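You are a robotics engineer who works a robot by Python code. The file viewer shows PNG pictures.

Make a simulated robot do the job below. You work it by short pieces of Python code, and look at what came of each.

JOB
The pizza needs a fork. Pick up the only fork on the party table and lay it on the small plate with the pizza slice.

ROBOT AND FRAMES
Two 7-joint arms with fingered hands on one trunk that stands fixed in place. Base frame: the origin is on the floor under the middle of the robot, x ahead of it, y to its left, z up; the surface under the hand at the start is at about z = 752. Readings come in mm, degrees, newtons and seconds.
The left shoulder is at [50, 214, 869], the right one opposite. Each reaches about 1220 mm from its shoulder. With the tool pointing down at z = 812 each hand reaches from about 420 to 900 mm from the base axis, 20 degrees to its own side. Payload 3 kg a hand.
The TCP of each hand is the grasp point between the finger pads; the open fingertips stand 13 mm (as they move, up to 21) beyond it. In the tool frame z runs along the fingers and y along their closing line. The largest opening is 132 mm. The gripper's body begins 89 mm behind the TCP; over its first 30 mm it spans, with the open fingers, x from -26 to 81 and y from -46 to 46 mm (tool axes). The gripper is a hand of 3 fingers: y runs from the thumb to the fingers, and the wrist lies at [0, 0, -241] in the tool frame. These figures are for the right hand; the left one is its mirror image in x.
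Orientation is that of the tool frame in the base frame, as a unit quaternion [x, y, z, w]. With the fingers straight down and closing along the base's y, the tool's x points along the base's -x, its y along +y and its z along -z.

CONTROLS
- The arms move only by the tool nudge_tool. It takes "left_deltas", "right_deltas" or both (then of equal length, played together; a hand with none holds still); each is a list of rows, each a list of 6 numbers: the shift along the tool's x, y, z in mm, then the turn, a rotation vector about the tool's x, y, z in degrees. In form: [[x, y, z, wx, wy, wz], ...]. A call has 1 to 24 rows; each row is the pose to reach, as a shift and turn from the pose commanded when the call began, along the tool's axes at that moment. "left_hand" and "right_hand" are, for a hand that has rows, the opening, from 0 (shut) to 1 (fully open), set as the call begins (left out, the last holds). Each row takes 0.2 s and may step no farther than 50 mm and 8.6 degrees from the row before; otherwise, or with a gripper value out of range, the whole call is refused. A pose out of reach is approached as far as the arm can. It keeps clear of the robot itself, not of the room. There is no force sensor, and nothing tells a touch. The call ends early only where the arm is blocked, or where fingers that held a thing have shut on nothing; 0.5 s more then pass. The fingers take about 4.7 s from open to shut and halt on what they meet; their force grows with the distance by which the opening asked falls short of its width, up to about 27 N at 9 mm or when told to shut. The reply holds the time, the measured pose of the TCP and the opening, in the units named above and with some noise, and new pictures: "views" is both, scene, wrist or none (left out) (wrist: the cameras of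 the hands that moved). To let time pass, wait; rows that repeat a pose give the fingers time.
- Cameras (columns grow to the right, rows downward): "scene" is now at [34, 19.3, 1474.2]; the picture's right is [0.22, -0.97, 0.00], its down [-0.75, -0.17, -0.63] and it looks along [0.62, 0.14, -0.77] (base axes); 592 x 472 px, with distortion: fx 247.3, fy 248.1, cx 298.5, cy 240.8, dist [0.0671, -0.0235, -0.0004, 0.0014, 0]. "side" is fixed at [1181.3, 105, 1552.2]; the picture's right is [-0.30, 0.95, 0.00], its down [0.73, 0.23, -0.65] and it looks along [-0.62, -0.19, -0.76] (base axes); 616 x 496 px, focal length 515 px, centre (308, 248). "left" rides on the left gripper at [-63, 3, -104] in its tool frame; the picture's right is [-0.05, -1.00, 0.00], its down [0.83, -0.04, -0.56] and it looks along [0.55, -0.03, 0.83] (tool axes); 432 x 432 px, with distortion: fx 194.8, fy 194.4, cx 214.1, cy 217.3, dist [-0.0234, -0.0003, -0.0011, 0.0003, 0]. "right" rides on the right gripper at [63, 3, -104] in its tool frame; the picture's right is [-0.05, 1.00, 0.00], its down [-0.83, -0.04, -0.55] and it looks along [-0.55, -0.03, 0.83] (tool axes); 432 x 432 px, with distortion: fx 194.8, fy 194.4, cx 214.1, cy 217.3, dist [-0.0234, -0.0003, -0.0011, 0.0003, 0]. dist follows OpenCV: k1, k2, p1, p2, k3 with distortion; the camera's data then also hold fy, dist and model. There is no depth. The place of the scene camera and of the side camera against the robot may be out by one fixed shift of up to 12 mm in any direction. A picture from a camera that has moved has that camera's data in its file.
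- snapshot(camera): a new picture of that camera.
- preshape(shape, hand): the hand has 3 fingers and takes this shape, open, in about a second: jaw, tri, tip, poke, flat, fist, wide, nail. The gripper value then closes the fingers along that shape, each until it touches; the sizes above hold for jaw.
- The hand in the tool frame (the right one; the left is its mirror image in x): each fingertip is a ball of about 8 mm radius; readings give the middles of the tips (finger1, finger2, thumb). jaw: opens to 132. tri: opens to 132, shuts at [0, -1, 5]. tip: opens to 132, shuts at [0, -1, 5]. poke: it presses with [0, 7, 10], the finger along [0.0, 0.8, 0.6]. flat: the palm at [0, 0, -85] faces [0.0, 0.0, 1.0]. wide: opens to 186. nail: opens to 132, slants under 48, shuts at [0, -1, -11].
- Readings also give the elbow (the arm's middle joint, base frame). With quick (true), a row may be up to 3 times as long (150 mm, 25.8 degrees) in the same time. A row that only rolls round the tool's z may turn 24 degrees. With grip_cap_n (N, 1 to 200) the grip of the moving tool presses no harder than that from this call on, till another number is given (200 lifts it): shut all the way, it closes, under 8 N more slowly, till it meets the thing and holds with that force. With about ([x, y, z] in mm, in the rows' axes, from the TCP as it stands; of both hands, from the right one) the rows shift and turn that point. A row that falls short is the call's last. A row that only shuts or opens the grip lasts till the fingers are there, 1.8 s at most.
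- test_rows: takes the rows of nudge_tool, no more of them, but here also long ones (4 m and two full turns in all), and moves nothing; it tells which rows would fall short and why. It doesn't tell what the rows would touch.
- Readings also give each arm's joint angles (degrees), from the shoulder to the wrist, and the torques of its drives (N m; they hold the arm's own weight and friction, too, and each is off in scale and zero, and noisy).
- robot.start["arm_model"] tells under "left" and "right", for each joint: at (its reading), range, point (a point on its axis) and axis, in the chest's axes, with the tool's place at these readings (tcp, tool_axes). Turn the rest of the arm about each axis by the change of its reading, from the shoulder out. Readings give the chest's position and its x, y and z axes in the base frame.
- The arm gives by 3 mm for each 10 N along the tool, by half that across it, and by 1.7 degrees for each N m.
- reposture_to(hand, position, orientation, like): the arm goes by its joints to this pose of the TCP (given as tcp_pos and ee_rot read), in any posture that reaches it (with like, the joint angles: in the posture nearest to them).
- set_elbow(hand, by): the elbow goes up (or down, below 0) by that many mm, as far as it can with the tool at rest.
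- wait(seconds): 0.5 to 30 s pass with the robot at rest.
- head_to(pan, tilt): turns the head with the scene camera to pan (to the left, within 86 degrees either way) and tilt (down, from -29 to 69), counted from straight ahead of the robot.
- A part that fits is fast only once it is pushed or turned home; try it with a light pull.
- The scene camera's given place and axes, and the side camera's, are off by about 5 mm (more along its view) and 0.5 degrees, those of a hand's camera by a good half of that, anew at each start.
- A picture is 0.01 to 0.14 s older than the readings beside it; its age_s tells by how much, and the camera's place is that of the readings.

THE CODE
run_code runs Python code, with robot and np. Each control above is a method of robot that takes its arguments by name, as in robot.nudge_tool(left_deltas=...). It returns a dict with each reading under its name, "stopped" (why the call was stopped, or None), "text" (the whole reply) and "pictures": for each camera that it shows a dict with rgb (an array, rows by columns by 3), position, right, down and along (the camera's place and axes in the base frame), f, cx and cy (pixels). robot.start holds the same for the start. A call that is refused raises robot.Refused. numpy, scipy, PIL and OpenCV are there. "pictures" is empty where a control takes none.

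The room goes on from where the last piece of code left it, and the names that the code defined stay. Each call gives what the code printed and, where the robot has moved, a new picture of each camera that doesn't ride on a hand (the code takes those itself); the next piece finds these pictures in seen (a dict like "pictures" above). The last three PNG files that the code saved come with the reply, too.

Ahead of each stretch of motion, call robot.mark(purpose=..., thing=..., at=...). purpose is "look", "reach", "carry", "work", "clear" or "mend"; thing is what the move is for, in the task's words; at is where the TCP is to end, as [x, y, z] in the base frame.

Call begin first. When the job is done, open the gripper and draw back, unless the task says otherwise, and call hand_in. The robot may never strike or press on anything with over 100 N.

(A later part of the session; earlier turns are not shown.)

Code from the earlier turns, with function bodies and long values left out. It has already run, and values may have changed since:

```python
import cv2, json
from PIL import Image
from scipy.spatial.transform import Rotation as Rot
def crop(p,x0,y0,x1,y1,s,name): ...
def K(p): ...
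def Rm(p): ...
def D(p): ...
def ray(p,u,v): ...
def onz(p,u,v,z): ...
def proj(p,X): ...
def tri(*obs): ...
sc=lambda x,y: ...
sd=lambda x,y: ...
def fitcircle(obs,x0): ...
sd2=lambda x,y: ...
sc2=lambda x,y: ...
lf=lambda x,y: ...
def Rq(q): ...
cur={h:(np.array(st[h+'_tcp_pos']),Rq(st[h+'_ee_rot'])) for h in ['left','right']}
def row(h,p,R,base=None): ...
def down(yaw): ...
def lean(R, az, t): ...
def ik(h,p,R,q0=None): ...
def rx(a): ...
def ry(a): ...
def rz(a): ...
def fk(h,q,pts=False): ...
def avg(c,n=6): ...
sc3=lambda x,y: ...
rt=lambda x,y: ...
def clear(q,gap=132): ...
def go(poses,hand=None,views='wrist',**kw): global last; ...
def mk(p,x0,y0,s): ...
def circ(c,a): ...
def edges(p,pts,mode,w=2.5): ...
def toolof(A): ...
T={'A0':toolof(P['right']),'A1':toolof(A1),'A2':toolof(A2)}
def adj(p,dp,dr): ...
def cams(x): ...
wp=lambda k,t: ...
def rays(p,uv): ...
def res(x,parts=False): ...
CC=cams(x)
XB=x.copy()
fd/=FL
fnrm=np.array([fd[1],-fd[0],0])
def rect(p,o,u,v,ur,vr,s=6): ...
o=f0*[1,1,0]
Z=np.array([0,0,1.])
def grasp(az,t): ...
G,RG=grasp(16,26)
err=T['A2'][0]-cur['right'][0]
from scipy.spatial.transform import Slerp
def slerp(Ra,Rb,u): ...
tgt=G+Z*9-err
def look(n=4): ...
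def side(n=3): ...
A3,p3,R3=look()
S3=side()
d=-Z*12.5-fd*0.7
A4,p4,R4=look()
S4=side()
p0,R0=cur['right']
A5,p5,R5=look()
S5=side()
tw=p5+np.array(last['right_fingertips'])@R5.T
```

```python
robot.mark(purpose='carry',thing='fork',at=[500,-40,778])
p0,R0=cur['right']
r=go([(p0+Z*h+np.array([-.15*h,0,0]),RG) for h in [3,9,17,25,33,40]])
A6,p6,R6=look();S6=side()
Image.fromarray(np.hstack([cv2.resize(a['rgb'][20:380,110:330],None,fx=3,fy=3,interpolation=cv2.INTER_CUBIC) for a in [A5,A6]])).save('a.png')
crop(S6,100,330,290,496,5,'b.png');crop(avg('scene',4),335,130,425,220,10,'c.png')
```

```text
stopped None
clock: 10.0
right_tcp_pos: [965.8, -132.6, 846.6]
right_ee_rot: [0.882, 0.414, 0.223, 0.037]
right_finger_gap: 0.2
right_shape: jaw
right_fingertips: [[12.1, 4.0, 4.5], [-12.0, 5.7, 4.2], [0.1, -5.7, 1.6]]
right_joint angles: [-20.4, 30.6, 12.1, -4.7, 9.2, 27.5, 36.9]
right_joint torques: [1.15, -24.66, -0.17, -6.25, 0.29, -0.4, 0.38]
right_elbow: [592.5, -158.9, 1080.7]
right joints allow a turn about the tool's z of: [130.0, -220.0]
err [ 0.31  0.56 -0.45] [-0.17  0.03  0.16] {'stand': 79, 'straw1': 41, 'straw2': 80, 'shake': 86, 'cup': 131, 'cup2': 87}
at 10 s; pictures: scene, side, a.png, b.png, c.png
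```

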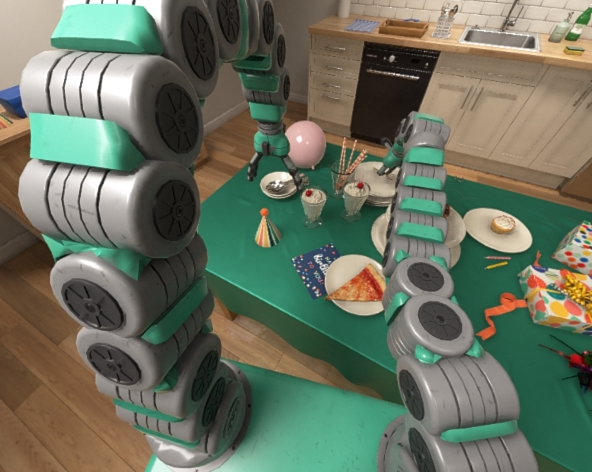

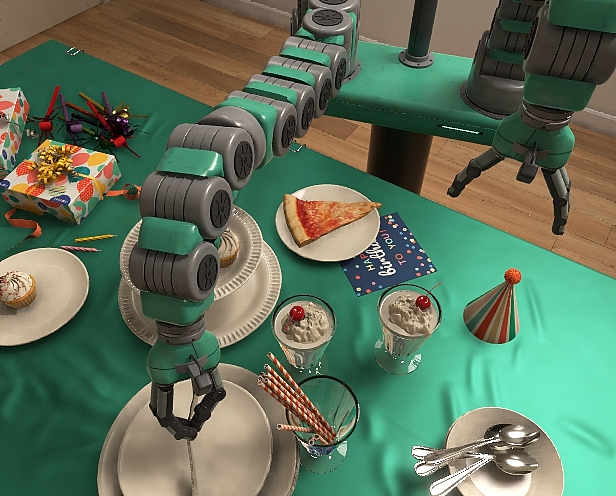

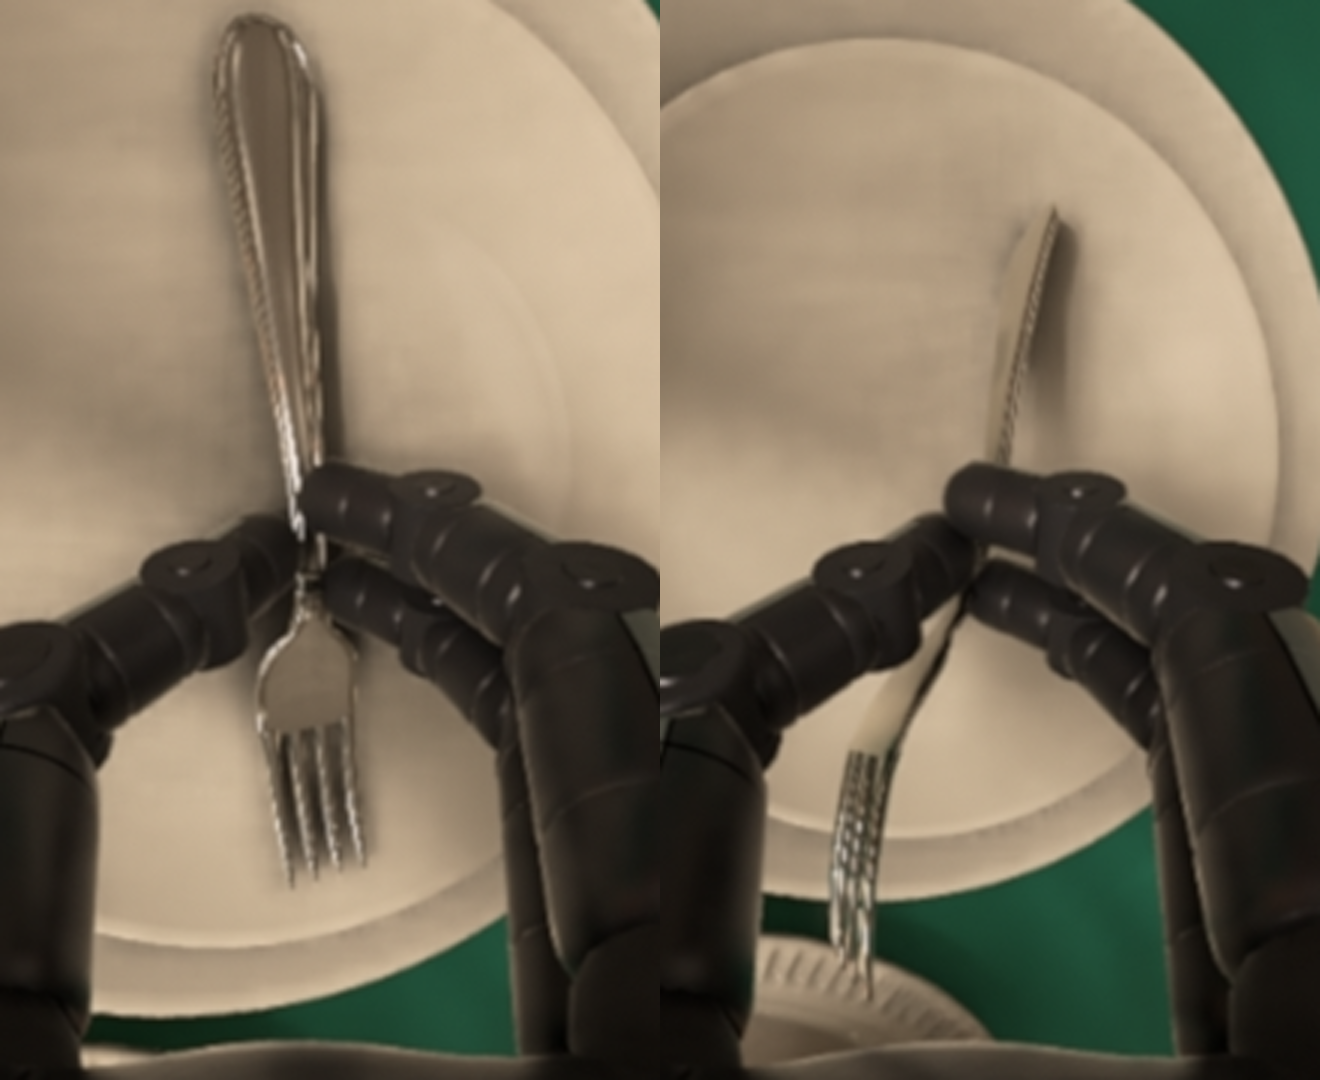

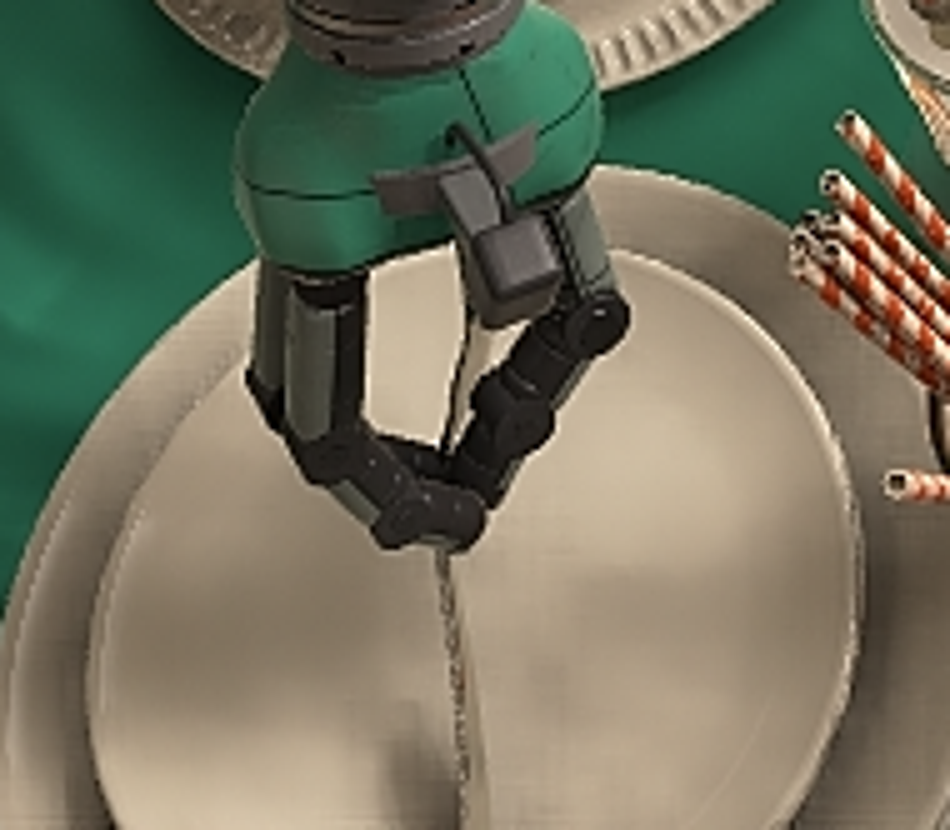

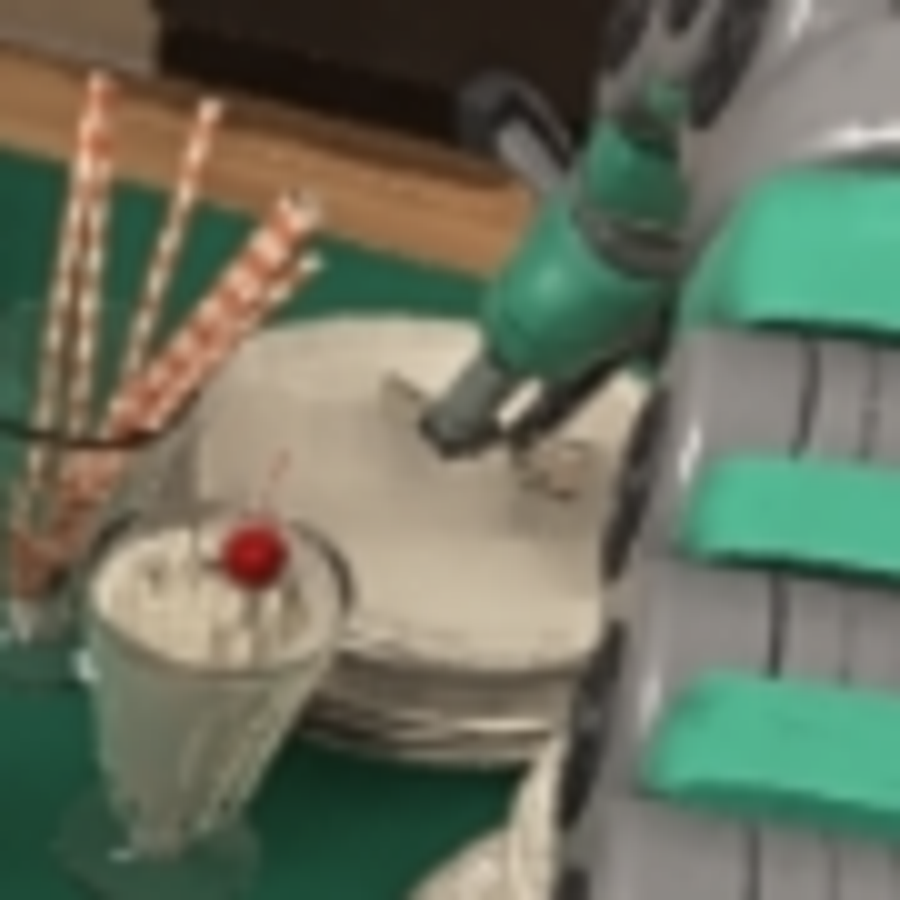

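```python
s6=mk(S6,100,330,5);c6=mk(CC['scene'],335,130,10);a6=lambda x,y:mk(A6,110,20,3)(x-660,y)
print('straws',tri(s6(848,122),c6(318,260)),tri(s6(800,245),c6(310,208)),tri(s6(897,484),c6(210,102)))
sdc=mk(CC['side'],80,330,4);scc=mk(CC['scene'],280,130,5)
print('glass',fitcircle([sdc(965,180),sdc(1118,320),sdc(970,467),sdc(824,320),scc(252,185),scc(315,222),scc(375,190),scc(290,150)],[940,45,900,48]))
print('straw low',onz(*sdc(835,320),895),onz(*sdc(865,228),895))
e6=tri(a6(1055,208),c6(388,372));t6=tri(a6(852,980),c6(580,478));print('end',e6,onz(*a6(1055,208),800),'tines',t6)
tw=p6+np.array(last['right_fingertips'])@R6.T;pin=(tw[1]+tw[2])/2;print(tw,pin)
e=onz(*a6(1050,210),800);print(np.linalg.norm(e-pin),np.degrees(np.arctan2(*(e-pin)[1::-1])))
for z in [860,870,880]:
    t=onz(*a6(852,980),z);print(t,np.linalg.norm(t-e),np.linalg.norm(t-pin),np.degrees(np.arctan2(*(e-t)[1::-1])))
im=rect(A6,np.array([0,0,795.]),np.array([1.,0,0]),np.array([0,1.,0]),(840,1120),(-260,20),4);Image.fromarray(im).save('a.png')
```

```text
straws (array([885.7, -41.6, 956.1]), [1.4, 1.4]) (array([921. , -38.9, 955.9]), [0.8, 0.8]) (array([973.1,   4.7, 964.3]), [0.2, 0.2])
glass (array([905.72,  37.4 , 886.74,  48.82]), array([ 0.2, -0.4,  0.3, -0.5, -0.4,  0.5, -0.2,  0.5]))
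straw low [923.53  -3.51 895.  ] [890.2   -4.32 895.  ]
end (array([1050. ,  -96.3,  807.9]), [0.2, 0.2]) [1054.44  -96.15  800.  ] tines (array([ 895.8, -161.9,  873.7]), [2.7, 2.7])
[[ 978.01 -126.47  848.23]
 [ 965.68 -145.63  840.2 ]
 [ 963.17 -129.45  844.07]] [ 964.42 -137.54  842.13]
106.66450981683141 25.349036457129166
[ 885.62 -174.47  860.  ] 194.5086268323182 88.8483387092889 25.235706872624938
[ 892.67 -167.64  870.  ] 189.18261163154878 82.64938919035708 24.20092310202426
[ 899.73 -160.8   880.  ] 184.76878603852919 78.49079496703212 23.051361861806182
at 10 s; pictures: a.png
```

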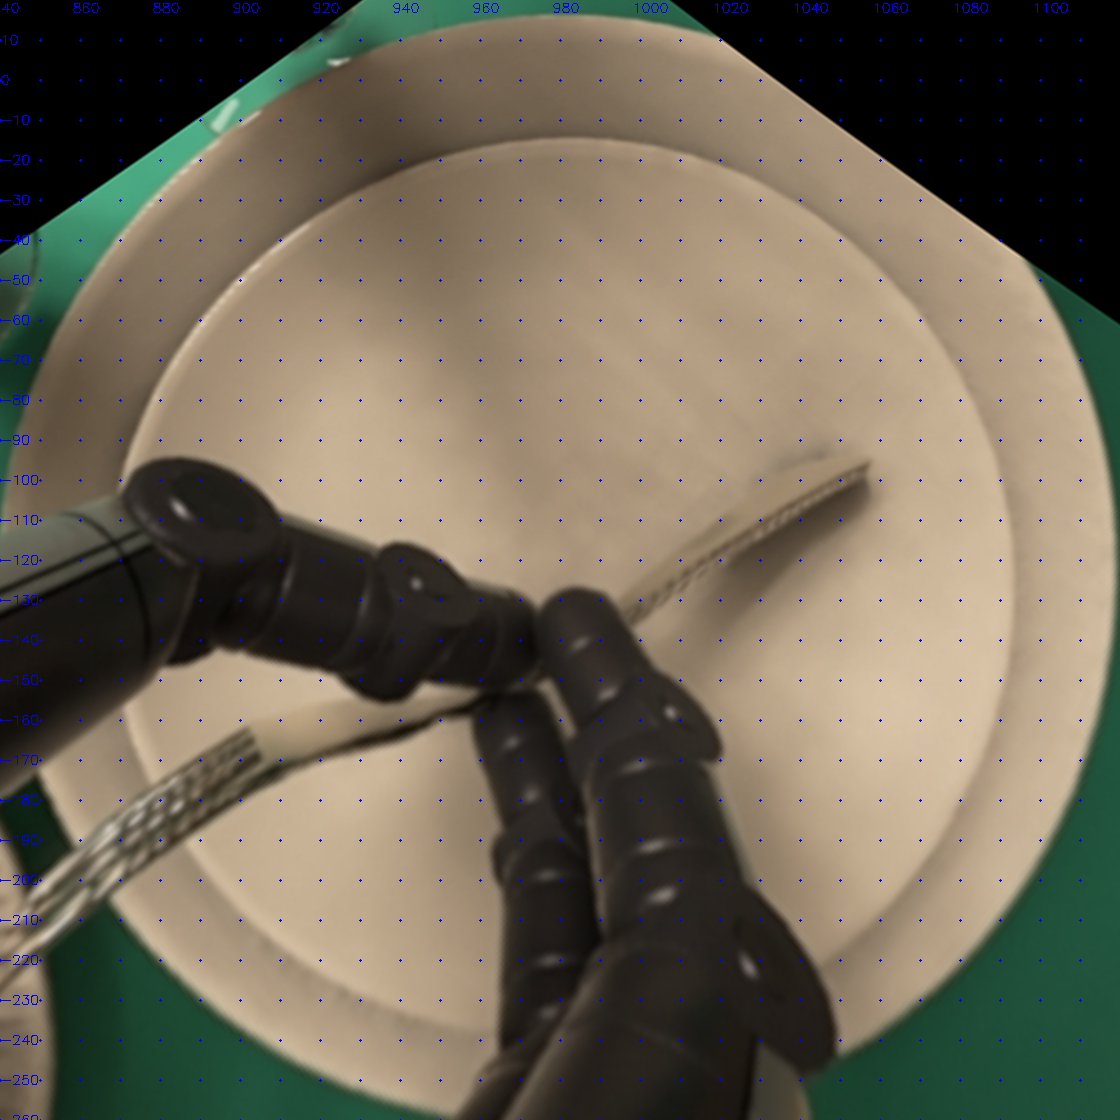

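```python
sdd=mk(CC['side'],100,170,4);sce=mk(CC['scene'],335,150,12)
ms=fitcircle([sdd(815,497),sdd(688,600),sdd(945,605),sdd(820,718),sce(97,470),sce(260,570),sce(425,470)],[783,-30,885,48]);print(ms)
OBS={'stand':(np.array([694,-256,963.]),20),'strawA':(np.array([886,-42,956.]),4),'strawB':(np.array([921,-39,956.]),12),'strawM':(np.array([905,-20,925.]),18),'strawC':(np.array([973,5,964.]),4),'shake':(np.array([*ms[0][:2],885.]),50),'cup':(np.array([745,-293,910.]),40),'cup2':(np.array([690,-203,910.]),40)}
def fdir(phi): return np.array([np.cos(np.radians(phi)),np.sin(np.radians(phi)),0]),np.array([np.sin(np.radians(phi)),-np.cos(np.radians(phi)),0])
def handR(phi,along,across,yawrel):
    f,n=fdir(phi);a,c=np.radians([along,across]);z=np.sin(a)*f+np.cos(a)*(np.sin(c)*n-np.cos(c)*Z)
    y=np.cross(z,f);y/=np.linalg.norm(y);return np.column_stack([np.cross(y,z),y,z])@rz(-yawrel)
ft=R6.T@(e6[0]-t6[0]);ft/=np.linalg.norm(ft);yr=np.degrees(np.arctan2(ft[1],ft[0]));print('fork in tool',ft,yr,np.degrees(np.arcsin(ft[2])))
pt=np.array([-6,0,3.])
RL=handR(28,37,20,yr);PL=np.array([963,-142,806])-RL@pt
q,e=ik('right',PL,RL,last['right_joint angles']);print(PL,RL[2],q,e,clear(q,10))
for t in [[0,-6,2],[-12,6,4],[12,4,4],[0,-22,-10],[-12,22,-8],[0,-40,-38]]:print(PL+RL@t)
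Rg=handR(28,33,3,26);Pg=np.array([991,-109,802])-Rg@[-6,0,4.5];q,e=ik('right',Pg,Rg,q);print(Pg,q,e,clear(q,20))
for phi in [-37,143]:
    qq=q.copy()
    for u in np.linspace(0,1,10):
        qq,e=ik('right',Pg+(np.array([500,-40,775])-Pg)*u+Z*200*np.sin(np.pi*u),rz((phi-28)*u)@Rg,qq)
    print(phi,qq,e,clear(qq,20))
```

```text
(array([782.42, -27.84, 886.73,  48.56]), array([-0. , -0.4, -0.8, -0.1,  1. , -0.1,  0.5]))
fork in tool [0.62 0.28 0.73] 24.64935442789236 47.25704758334174
[ 963.24 -137.01  810.48] [ 0.37  0.55 -0.75] [-20.87  22.7   12.02  11.7   -8.29   7.44  32.2 ] 0.0001200969842786205 {'stand': 64, 'strawA': 42, 'strawB': 27, 'strawM': 28, 'strawC': 90, 'shake': 53, 'cup': 82, 'cup2': 50}
[ 960.63 -133.8   805.7 ]
[ 965.37 -150.2   806.3 ]
[ 972.92 -128.71  814.12]
[ 942.24 -125.94  805.96]
[ 967.93 -159.05  824.05]
[ 911.98 -117.71  817.13]
[ 991.43 -105.4   808.56] [-13.3   28.91   7.27   0.64  14.29  20.26  30.01] 0.00012491990331432186 {'stand': 62, 'strawA': 59, 'strawB': 35, 'strawM': 49, 'strawC': 65, 'shake': 85, 'cup': 103, 'cup2': 72}
-37 [-34.25  10.92 -27.24  32.1   36.96   6.71 130.2 ] 4.635976693926121e-05 {'stand': 271, 'strawA': 352, 'strawB': 379, 'strawM': 353, 'strawC': 438, 'shake': 198, 'cup': 304, 'cup2': 201}
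143 [-16.56  15.61  13.06  22.8    4.58  21.45 -81.93] 2.3131208184227045e-05 {'stand': 79, 'strawA': 241, 'strawB': 268, 'strawM': 255, 'strawC': 338, 'shake': 123, 'cup': 135, 'cup2': 41}
at 10 s; pictures: none, as the robot has not moved
```

```python
robot.mark(purpose='mend',thing='fork',at=PL.tolist())
p0,R0=cur['right'];c0=p0+R0@pt;c1=PL+RL@pt
ps=[]
for u in [.12,.3,.5,.7,.85,.95,1]:
    R=slerp(R0,RL,min(1,u*1.15));ps.append((c0+(c1-c0)*u-R@pt,R))
r=go(ps)
A7,p7,R7=look();S7=side();print(p7+np.array(last['right_fingertips'])@R7.T)
crop(A7,60,0,380,400,3,'a.png');crop(S7,100,330,290,496,5,'b.png');crop(avg('scene',4),335,130,425,220,10,'c.png')
```

```text
stopped None
clock: 11.7
right_tcp_pos: [963.7, -136.4, 811.9]
right_ee_rot: [0.812, 0.464, 0.319, 0.154]
right_finger_gap: 0.1
right_shape: jaw
right_fingertips: [[12.0, 5.8, 4.1], [-12.2, 6.9, 4.8], [-0.1, -5.5, 3.5]]
right_joint angles: [-48.0, 27.3, 29.2, 3.1, 6.1, 14.0, 14.8]
right_joint torques: [-0.09, -15.19, -2.56, -2.64, 0.23, 0.55, 0.37]
right_elbow: [535.0, -118.8, 1084.0]
right joints allow a turn about the tool's z of: [150.0, -230.0]
err [0.46 0.61 1.42] [0.04 0.28 0.01] {'stand': 62, 'strawA': 40, 'strawB': 26, 'strawM': 27, 'strawC': 89, 'shake': 52, 'cup': 82, 'cup2': 47}
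[[ 975.26 -129.63  815.47]
 [ 967.61 -150.82  806.53]
 [ 963.04 -134.11  805.22]]
at 12 s; pictures: scene, side, a.png, b.png, c.png
```

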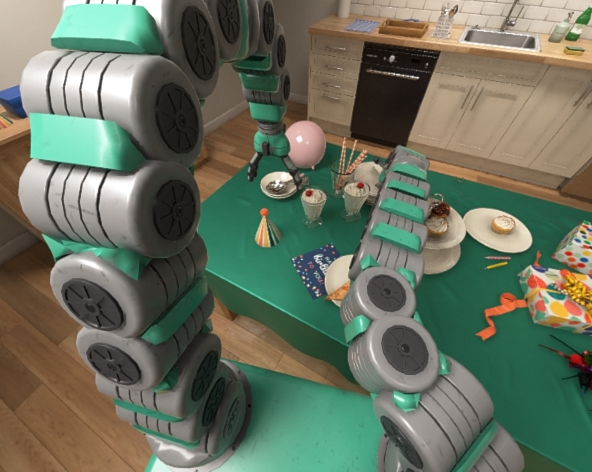

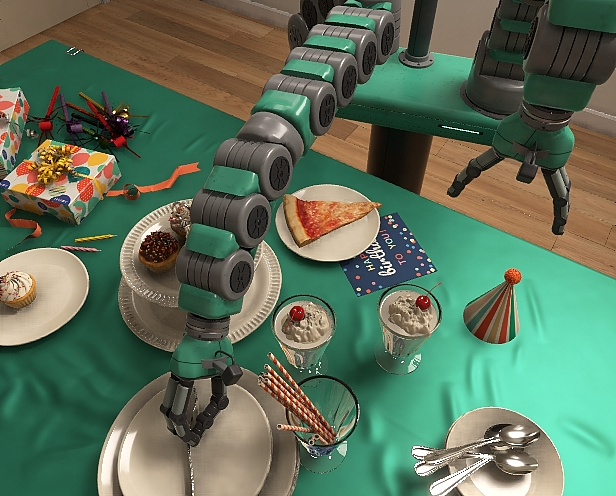

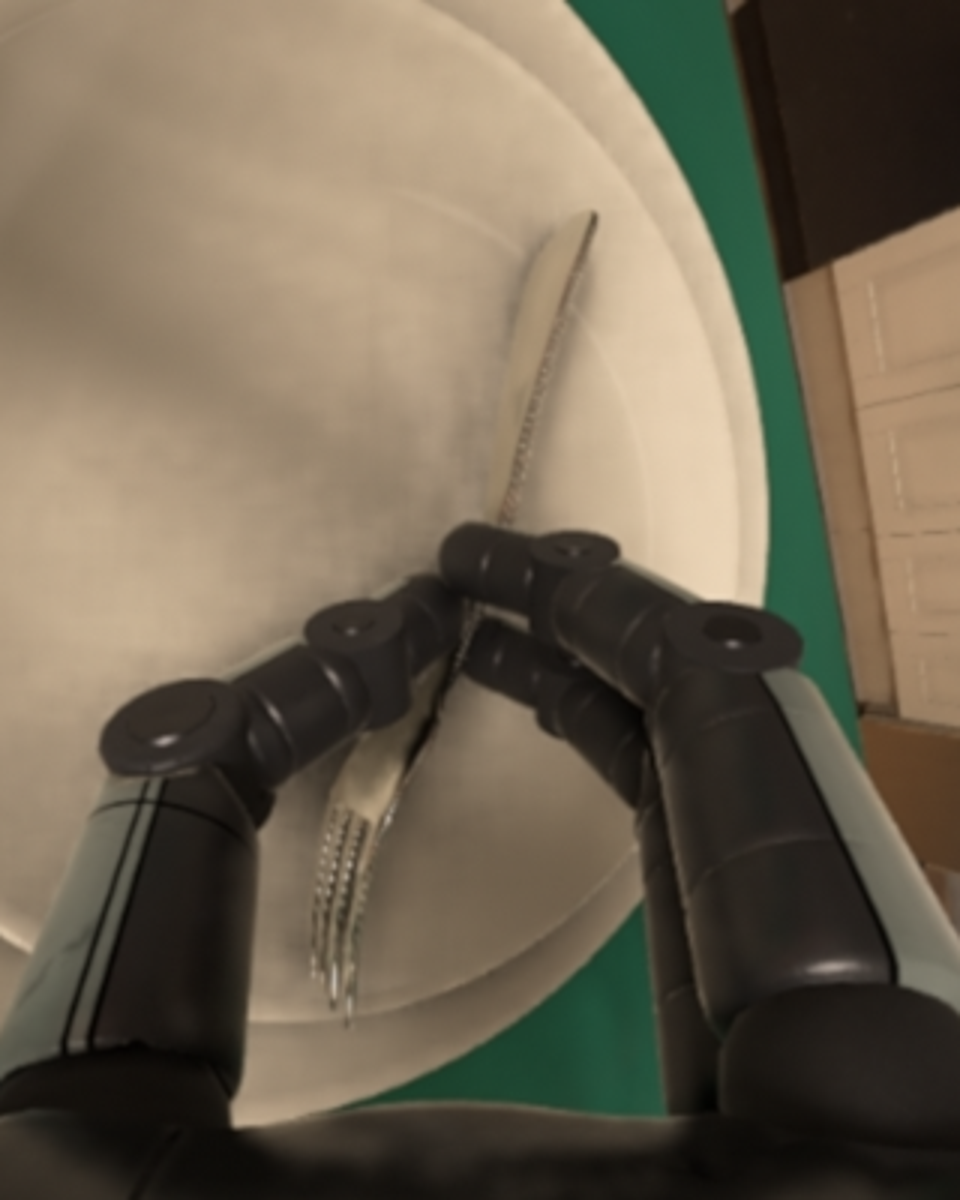

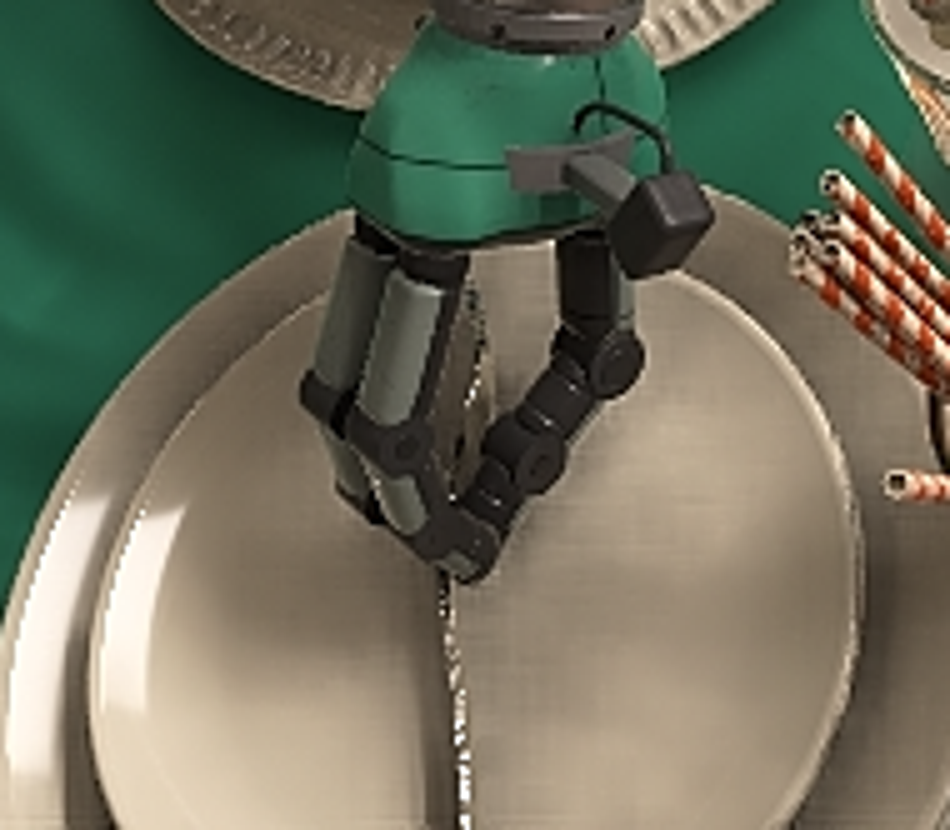

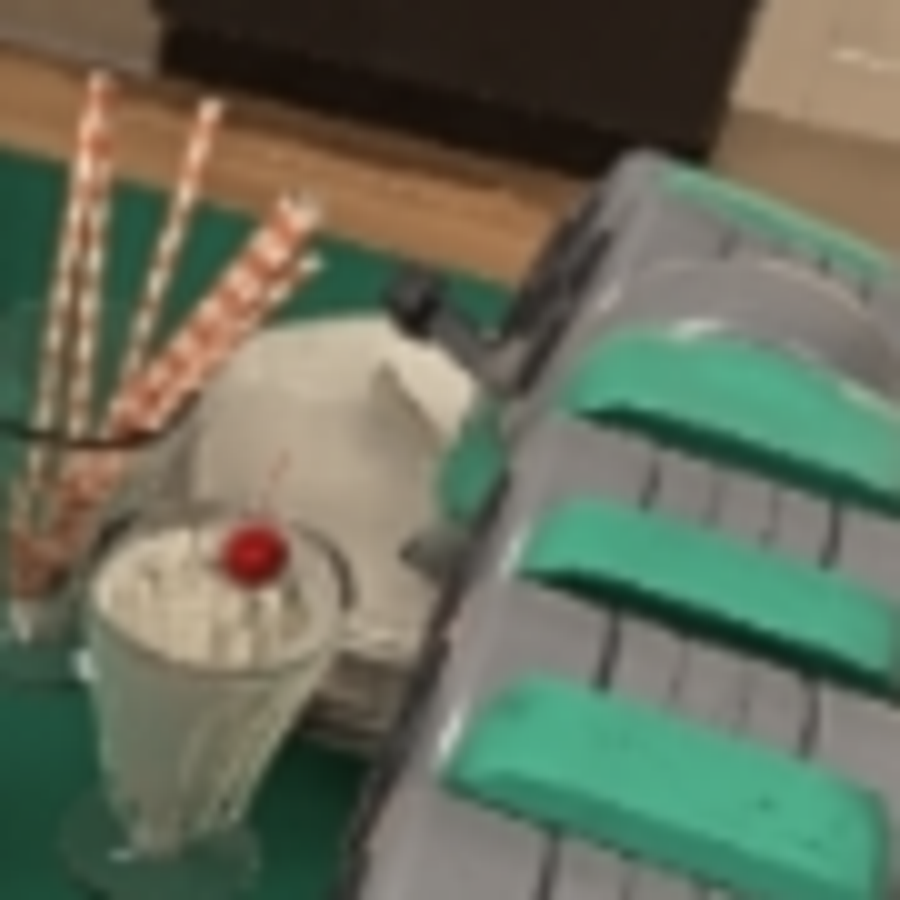

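```python
f,n=fdir(28);ps=[];q=np.array(last['right_joint angles'])
for lat,al,dz,u in [(3,0,.5,0),(7,0,1.5,.1),(12,0,1,.35),(17,0,0,.6),(19,1,1,.8),(19,5,9,1),(19,14,17,1),(19,22,20,1)]:
    R=slerp(RL,Rg,u);ps.append((c1-n*lat+f*al+Z*dz-R@pt,R));q,e=ik('right',*ps[-1],q);cl=clear(q,13);print(round(e,1),cl);assert min(cl.values())>14
r=go(ps,hand=0.11)
A8,p8,R8=look();S8=side();print(p8+np.array(last['right_fingertips'])@R8.T)
crop(A8,60,0,380,400,3,'a.png');crop(S8,100,330,290,496,5,'b.png')
```

```text
0.0 {'stand': 64, 'strawA': 39, 'strawB': 25, 'strawM': 26, 'strawC': 88, 'shake': 50, 'cup': 84, 'cup2': 48}
0.0 {'stand': 66, 'strawA': 37, 'strawB': 22, 'strawM': 24, 'strawC': 86, 'shake': 53, 'cup': 86, 'cup2': 52}
0.0 {'stand': 66, 'strawA': 38, 'strawB': 21, 'strawM': 27, 'strawC': 85, 'shake': 57, 'cup': 86, 'cup2': 58}
0.0 {'stand': 66, 'strawA': 40, 'strawB': 21, 'strawM': 30, 'strawC': 84, 'shake': 58, 'cup': 86, 'cup2': 64}
0.0 {'stand': 66, 'strawA': 43, 'strawB': 23, 'strawM': 35, 'strawC': 83, 'shake': 62, 'cup': 87, 'cup2': 71}
0.0 {'stand': 70, 'strawA': 49, 'strawB': 25, 'strawM': 43, 'strawC': 81, 'shake': 70, 'cup': 93, 'cup2': 81}
0.0 {'stand': 76, 'strawA': 51, 'strawB': 23, 'strawM': 45, 'strawC': 73, 'shake': 74, 'cup': 104, 'cup2': 84}
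0.0 {'stand': 75, 'strawA': 55, 'strawB': 23, 'strawM': 47, 'strawC': 68, 'shake': 78, 'cup': 110, 'cup2': 82}
stopped None
clock: 13.8
right_tcp_pos: [974.9, -110.7, 832.6]
right_ee_rot: [0.851, 0.441, 0.285, 0.023]
right_finger_gap: 16.2
right_shape: jaw
right_fingertips: [[11.4, 15.8, 6.1], [-11.7, 16.4, 5.0], [0.7, -15.6, 4.7]]
right_joint angles: [-29.1, 30.0, 18.3, -2.2, 17.2, 23.3, 26.0]
right_joint torques: [0.16, -19.28, -0.64, -5.74, 0.64, 0.19, 0.29]
right_elbow: [580.0, -153.4, 1074.7]
right joints allow a turn about the tool's z of: [140.0, -210.0]
err [0.21 0.27 1.29] [-0.34 -0.09  0.  ] {'stand': 76, 'strawA': 56, 'strawB': 23, 'strawM': 48, 'strawC': 67, 'shake': 79, 'cup': 112, 'cup2': 82}
[[ 995.26 -110.25  835.86]
 [ 984.8  -128.47  826.19]
 [ 966.59  -99.56  822.96]]
at 14 s; pictures: scene, side, a.png, b.png
```

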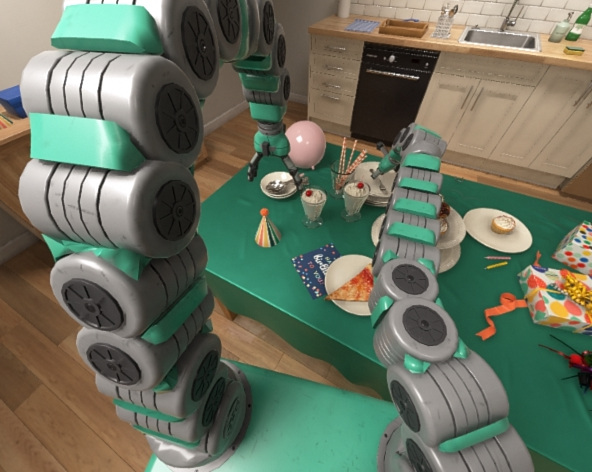

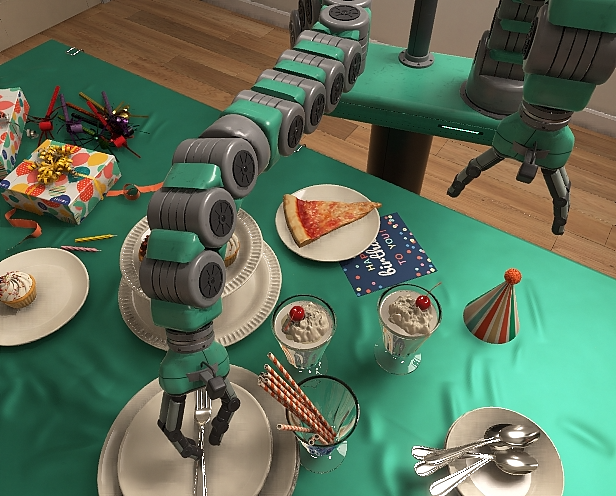

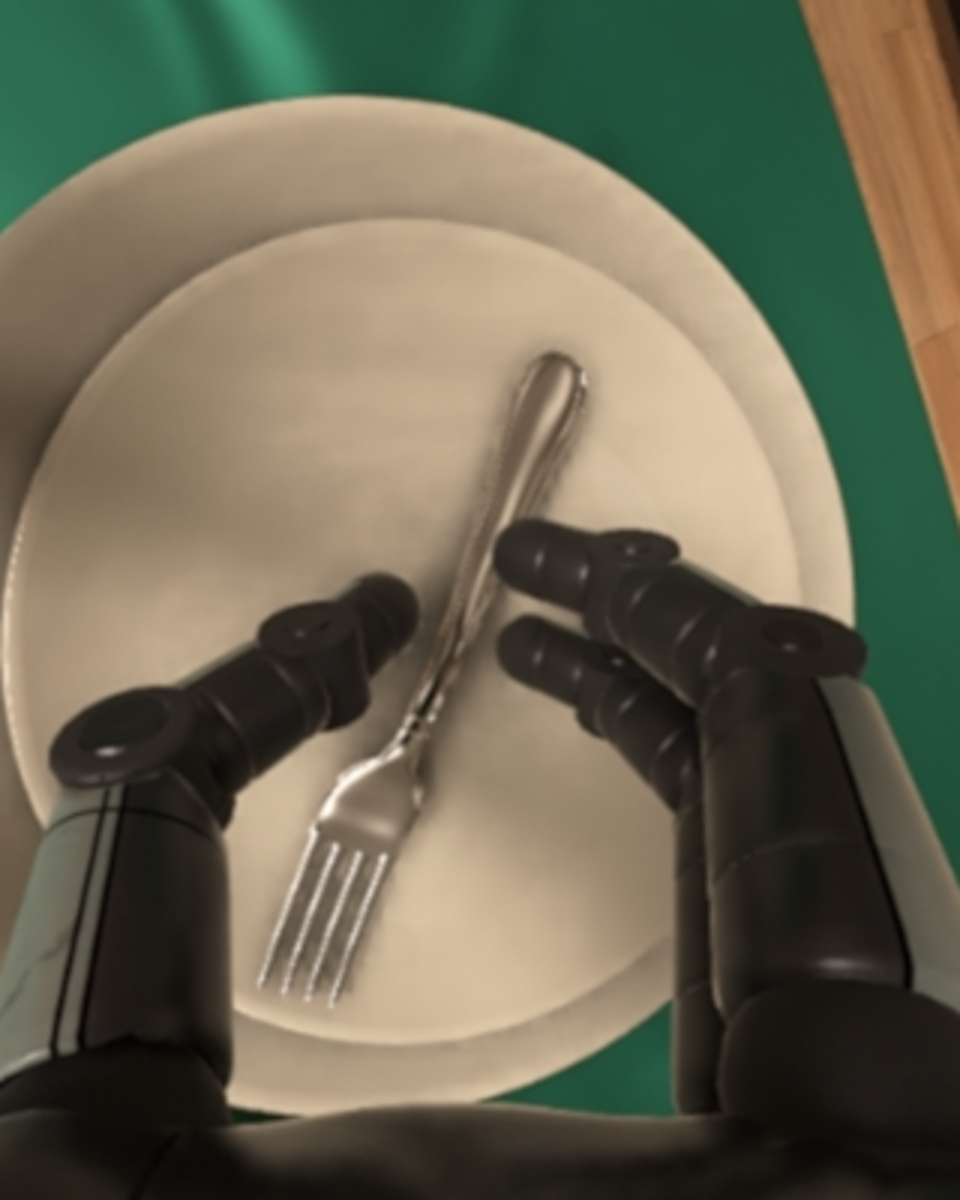

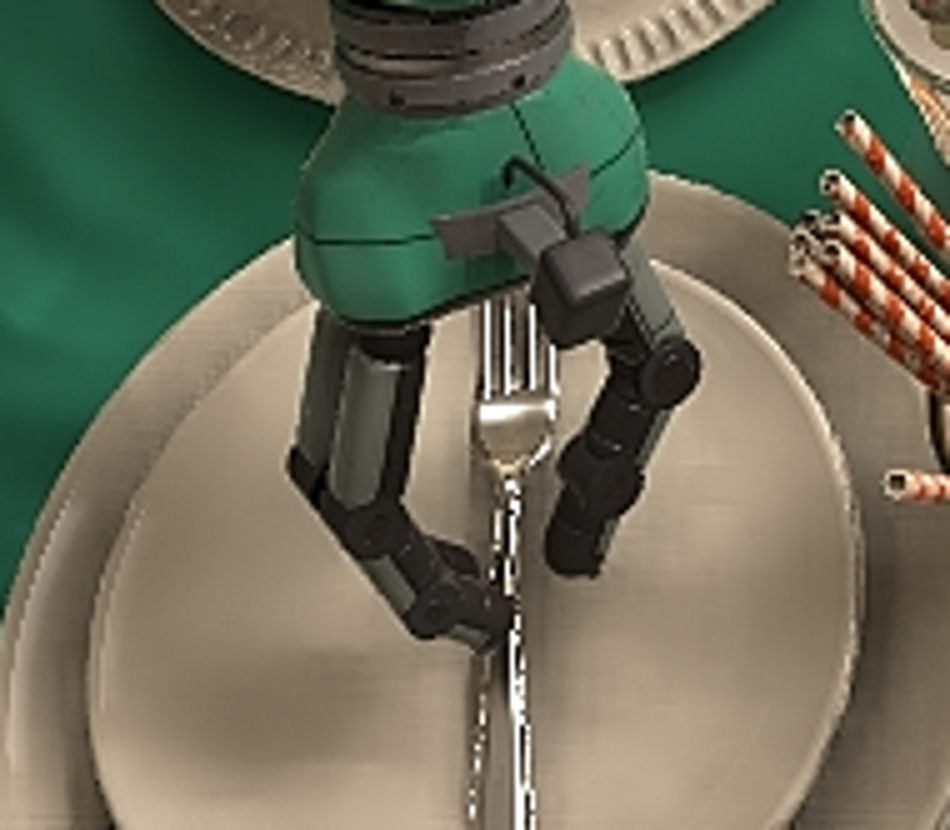

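```python
a8=mk(A8,60,0,3);a7=mk(A7,60,0,3)
g0=onz(*a8(296,998),803);g1=onz(*a8(560,351),796)
gd=(g1-g0)*[1,1,0];print(g0,g1,np.linalg.norm(gd));gd/=np.linalg.norm(gd);gn=np.array([gd[1],-gd[0],0]);phi=np.degrees(np.arctan2(gd[1],gd[0]));print(phi);og=g0*[1,1,0]
print((p8+np.array(last['right_fingertips'])@R8.T-og)@np.c_[gd,gn,Z])
h0=onz(*a7(349,1028),815);h1=onz(*a7(596,212),810);hd=(h1-h0)*[1,1,0];hd/=np.linalg.norm(hd);hn=np.array([hd[1],-hd[0],0])
Image.fromarray(np.vstack([rect(c,og+Z*801,gd,-gn,(-20,210),(-35,35)) for c in [A8,S8]]+[rect(c,h0*[1,1,0]+Z*811,hd,hn,(-20,210),(-20,20)) for c in [A7,S7]])).save('a.png')
```

```text
[ 884.23 -158.72  803.  ] [1053.62  -82.39  796.  ] 185.7937397370622
24.254376555316597
[[121.14   1.42 835.86]
 [104.12  13.74 826.19]
 [ 99.39 -20.1  822.96]]
at 14 s; pictures: a.png
```

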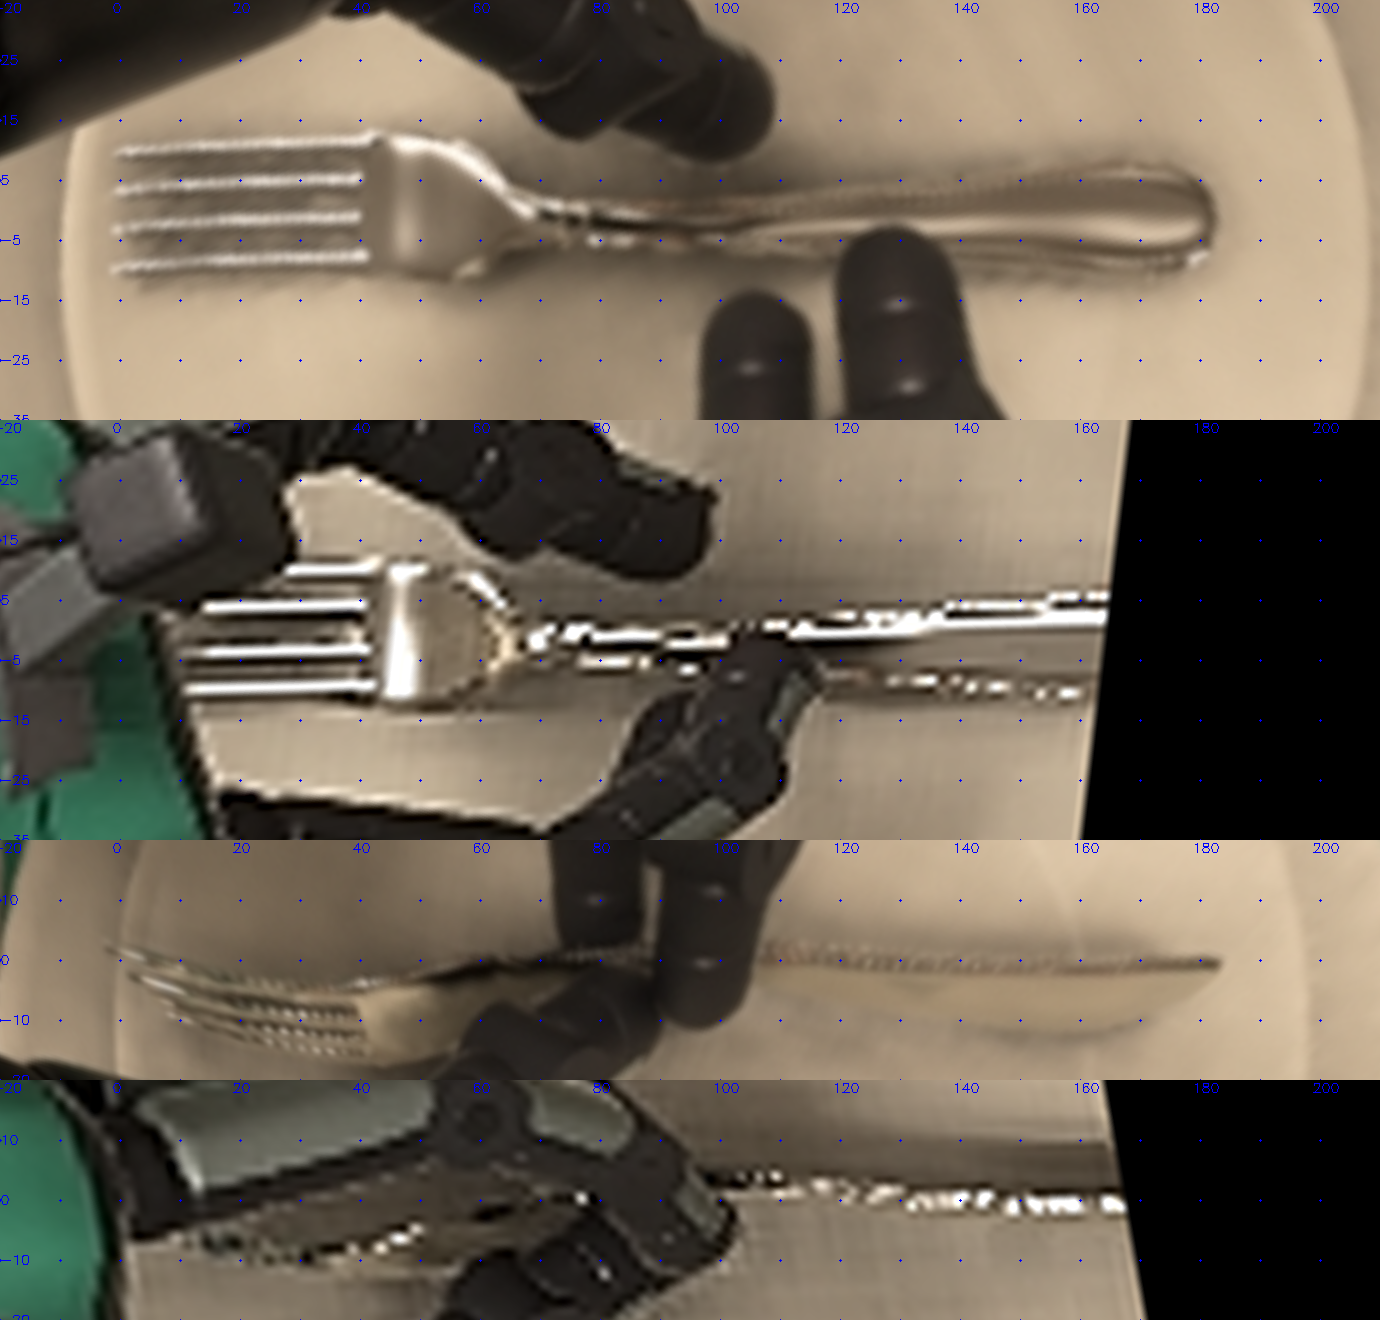

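```python
Rg=handR(phi,33,1,25);p0,R0=cur['right']
Ng=og+gd*115+gn*1.6+Z*800
robot.mark(purpose='mend',thing='fork',at=Ng.tolist())
Ph=Ng+Z*37-Rg@np.array([-6,0,2.])
r=go([(p0+(Ph-p0)*u,slerp(R0,Rg,u)) for u in [.5,1]],views='none')
print(Ph+Rg@[0,-75,12])
r=robot.preshape(shape='nail',hand='right');print(r['text'])
```

```text
stopped None
clock: 14.6
right_tcp_pos: [993.4, -110.9, 842.6]
right_ee_rot: [0.871, 0.402, 0.283, 0.012]
right_finger_gap: 16.2
right_shape: jaw
right_fingertips: [[11.4, 15.8, 6.1], [-11.7, 16.4, 5.0], [0.7, -15.6, 4.7]]
right_joint angles: [-17.8, 31.1, 10.7, -4.4, 15.3, 24.8, 37.1]
right_joint torques: [0.56, -24.09, -0.24, -6.45, 0.48, -0.09, 0.33]
right_elbow: [600.4, -166.6, 1065.6]
right joints allow a turn about the tool's z of: [130.0, -220.0]
err [ 1.58 -1.78  1.01] [-0.13 -0.19 -0.06] {'stand': 66, 'strawA': 57, 'strawB': 42, 'strawM': 54, 'strawC': 68, 'shake': 95, 'cup': 120, 'cup2': 73}
[945.82 -55.83 813.08]
clock: 15.5
left_tcp_pos: [592.2, 215.4, 1022.6]
left_ee_rot: [0.069, 0.998, 0.0, 0.0]
left_finger_gap: 132.0
left_shape: jaw
left_fingertips: [[-11.8, 75.0, 5.2], [12.3, 73.9, 5.0], [-0.1, -75.2, 4.1]]
left_joint angles: [-1.0, 7.6, 0.9, 20.0, -1.8, 25.7, 82.8]
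left_joint torques: [-0.23, -15.51, -0.45, -3.95, 0.09, -0.12, -0.04]
left_elbow: [364.8, 218.3, 1409.1]
right_tcp_pos: [992.9, -111.0, 841.9]
right_ee_rot: [0.87, 0.403, 0.284, 0.012]
right_finger_gap: 132.0
right_shape: nail
right_fingertips: [[11.7, 73.2, 5.5], [-12.2, 71.9, 6.0], [-0.6, -71.9, 6.4]]
right_joint angles: [-18.0, 31.1, 10.9, -4.3, 15.5, 24.8, 36.9]
right_joint torques: [0.57, -23.96, -0.16, -5.99, 0.4, -0.26, 0.31]
right_elbow: [600.4, -166.6, 1065.6]
chest position: [-0.4, 0.1, 953.8]
chest axes: [[1.0, 0.0, 0.0], [0.0, 1.0, 0.0], [0.0, 0.0, 1.0]]
head pan, tilt: [12.9, 50.7]
at 15 s; pictures: scene, side
```

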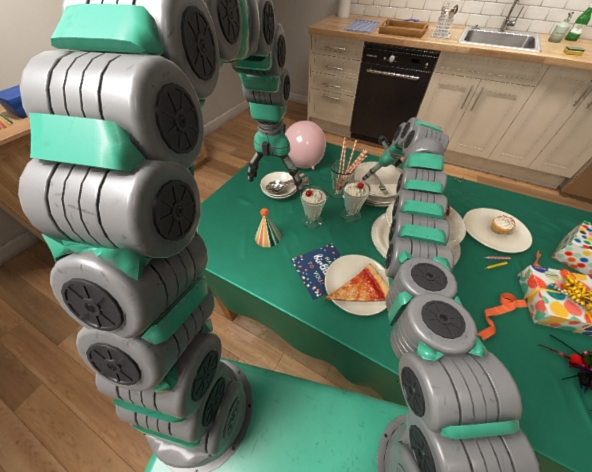

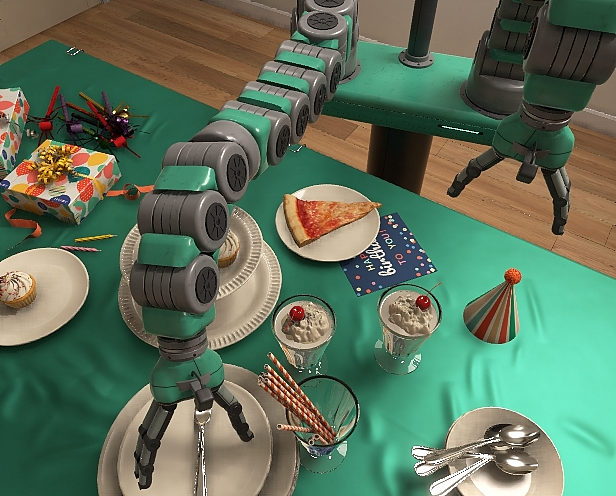

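```python
p0,R0=cur['right']
r=go([(p0+Rg[:,2]*18*u**2-Z*10*u**2,Rg) for u in np.arange(1,15)/14],hand=0.16)
A9,p9,R9=look();S9=side();print((p9+np.array(last['right_fingertips'])@R9.T-og)@np.c_[gd,gn,Z])
crop(A9,60,0,380,400,3,'a.png');crop(S9,130,376,270,496,7,'b.png')
Image.fromarray(np.vstack([rect(c,og+Z*801,gd,-gn,(-20,210),(-35,35)) for c in [A9,S9]])).save('c.png')
```

```text
stopped None
clock: 21.0
right_tcp_pos: [1001.5, -105.5, 817.0]
right_ee_rot: [0.87, 0.404, 0.284, 0.012]
right_finger_gap: 20.4
right_shape: nail
right_fingertips: [[11.6, 17.5, -9.8], [-12.4, 19.4, -9.5], [-0.1, -20.0, -11.9]]
right_joint angles: [-9.2, 30.6, 4.3, -2.5, 13.0, 22.6, 39.3]
right_joint torques: [0.55, -24.9, -0.2, -6.25, 0.51, -0.14, 0.31]
right_elbow: [607.7, -176.1, 1059.8]
right joints allow a turn about the tool's z of: [130.0, -210.0]
err [ 0.63 -0.16  0.5 ] [-0.11 -0.06 -0.3 ] {'stand': 54, 'strawA': 58, 'strawB': 43, 'strawM': 50, 'strawC': 64, 'shake': 92, 'cup': 106, 'cup2': 62}
[[138.39  10.62 836.05]
 [120.99  22.73 824.62]
 [115.04 -18.15 822.83]]
at 21 s; pictures: scene, side, a.png, b.png, c.png
```

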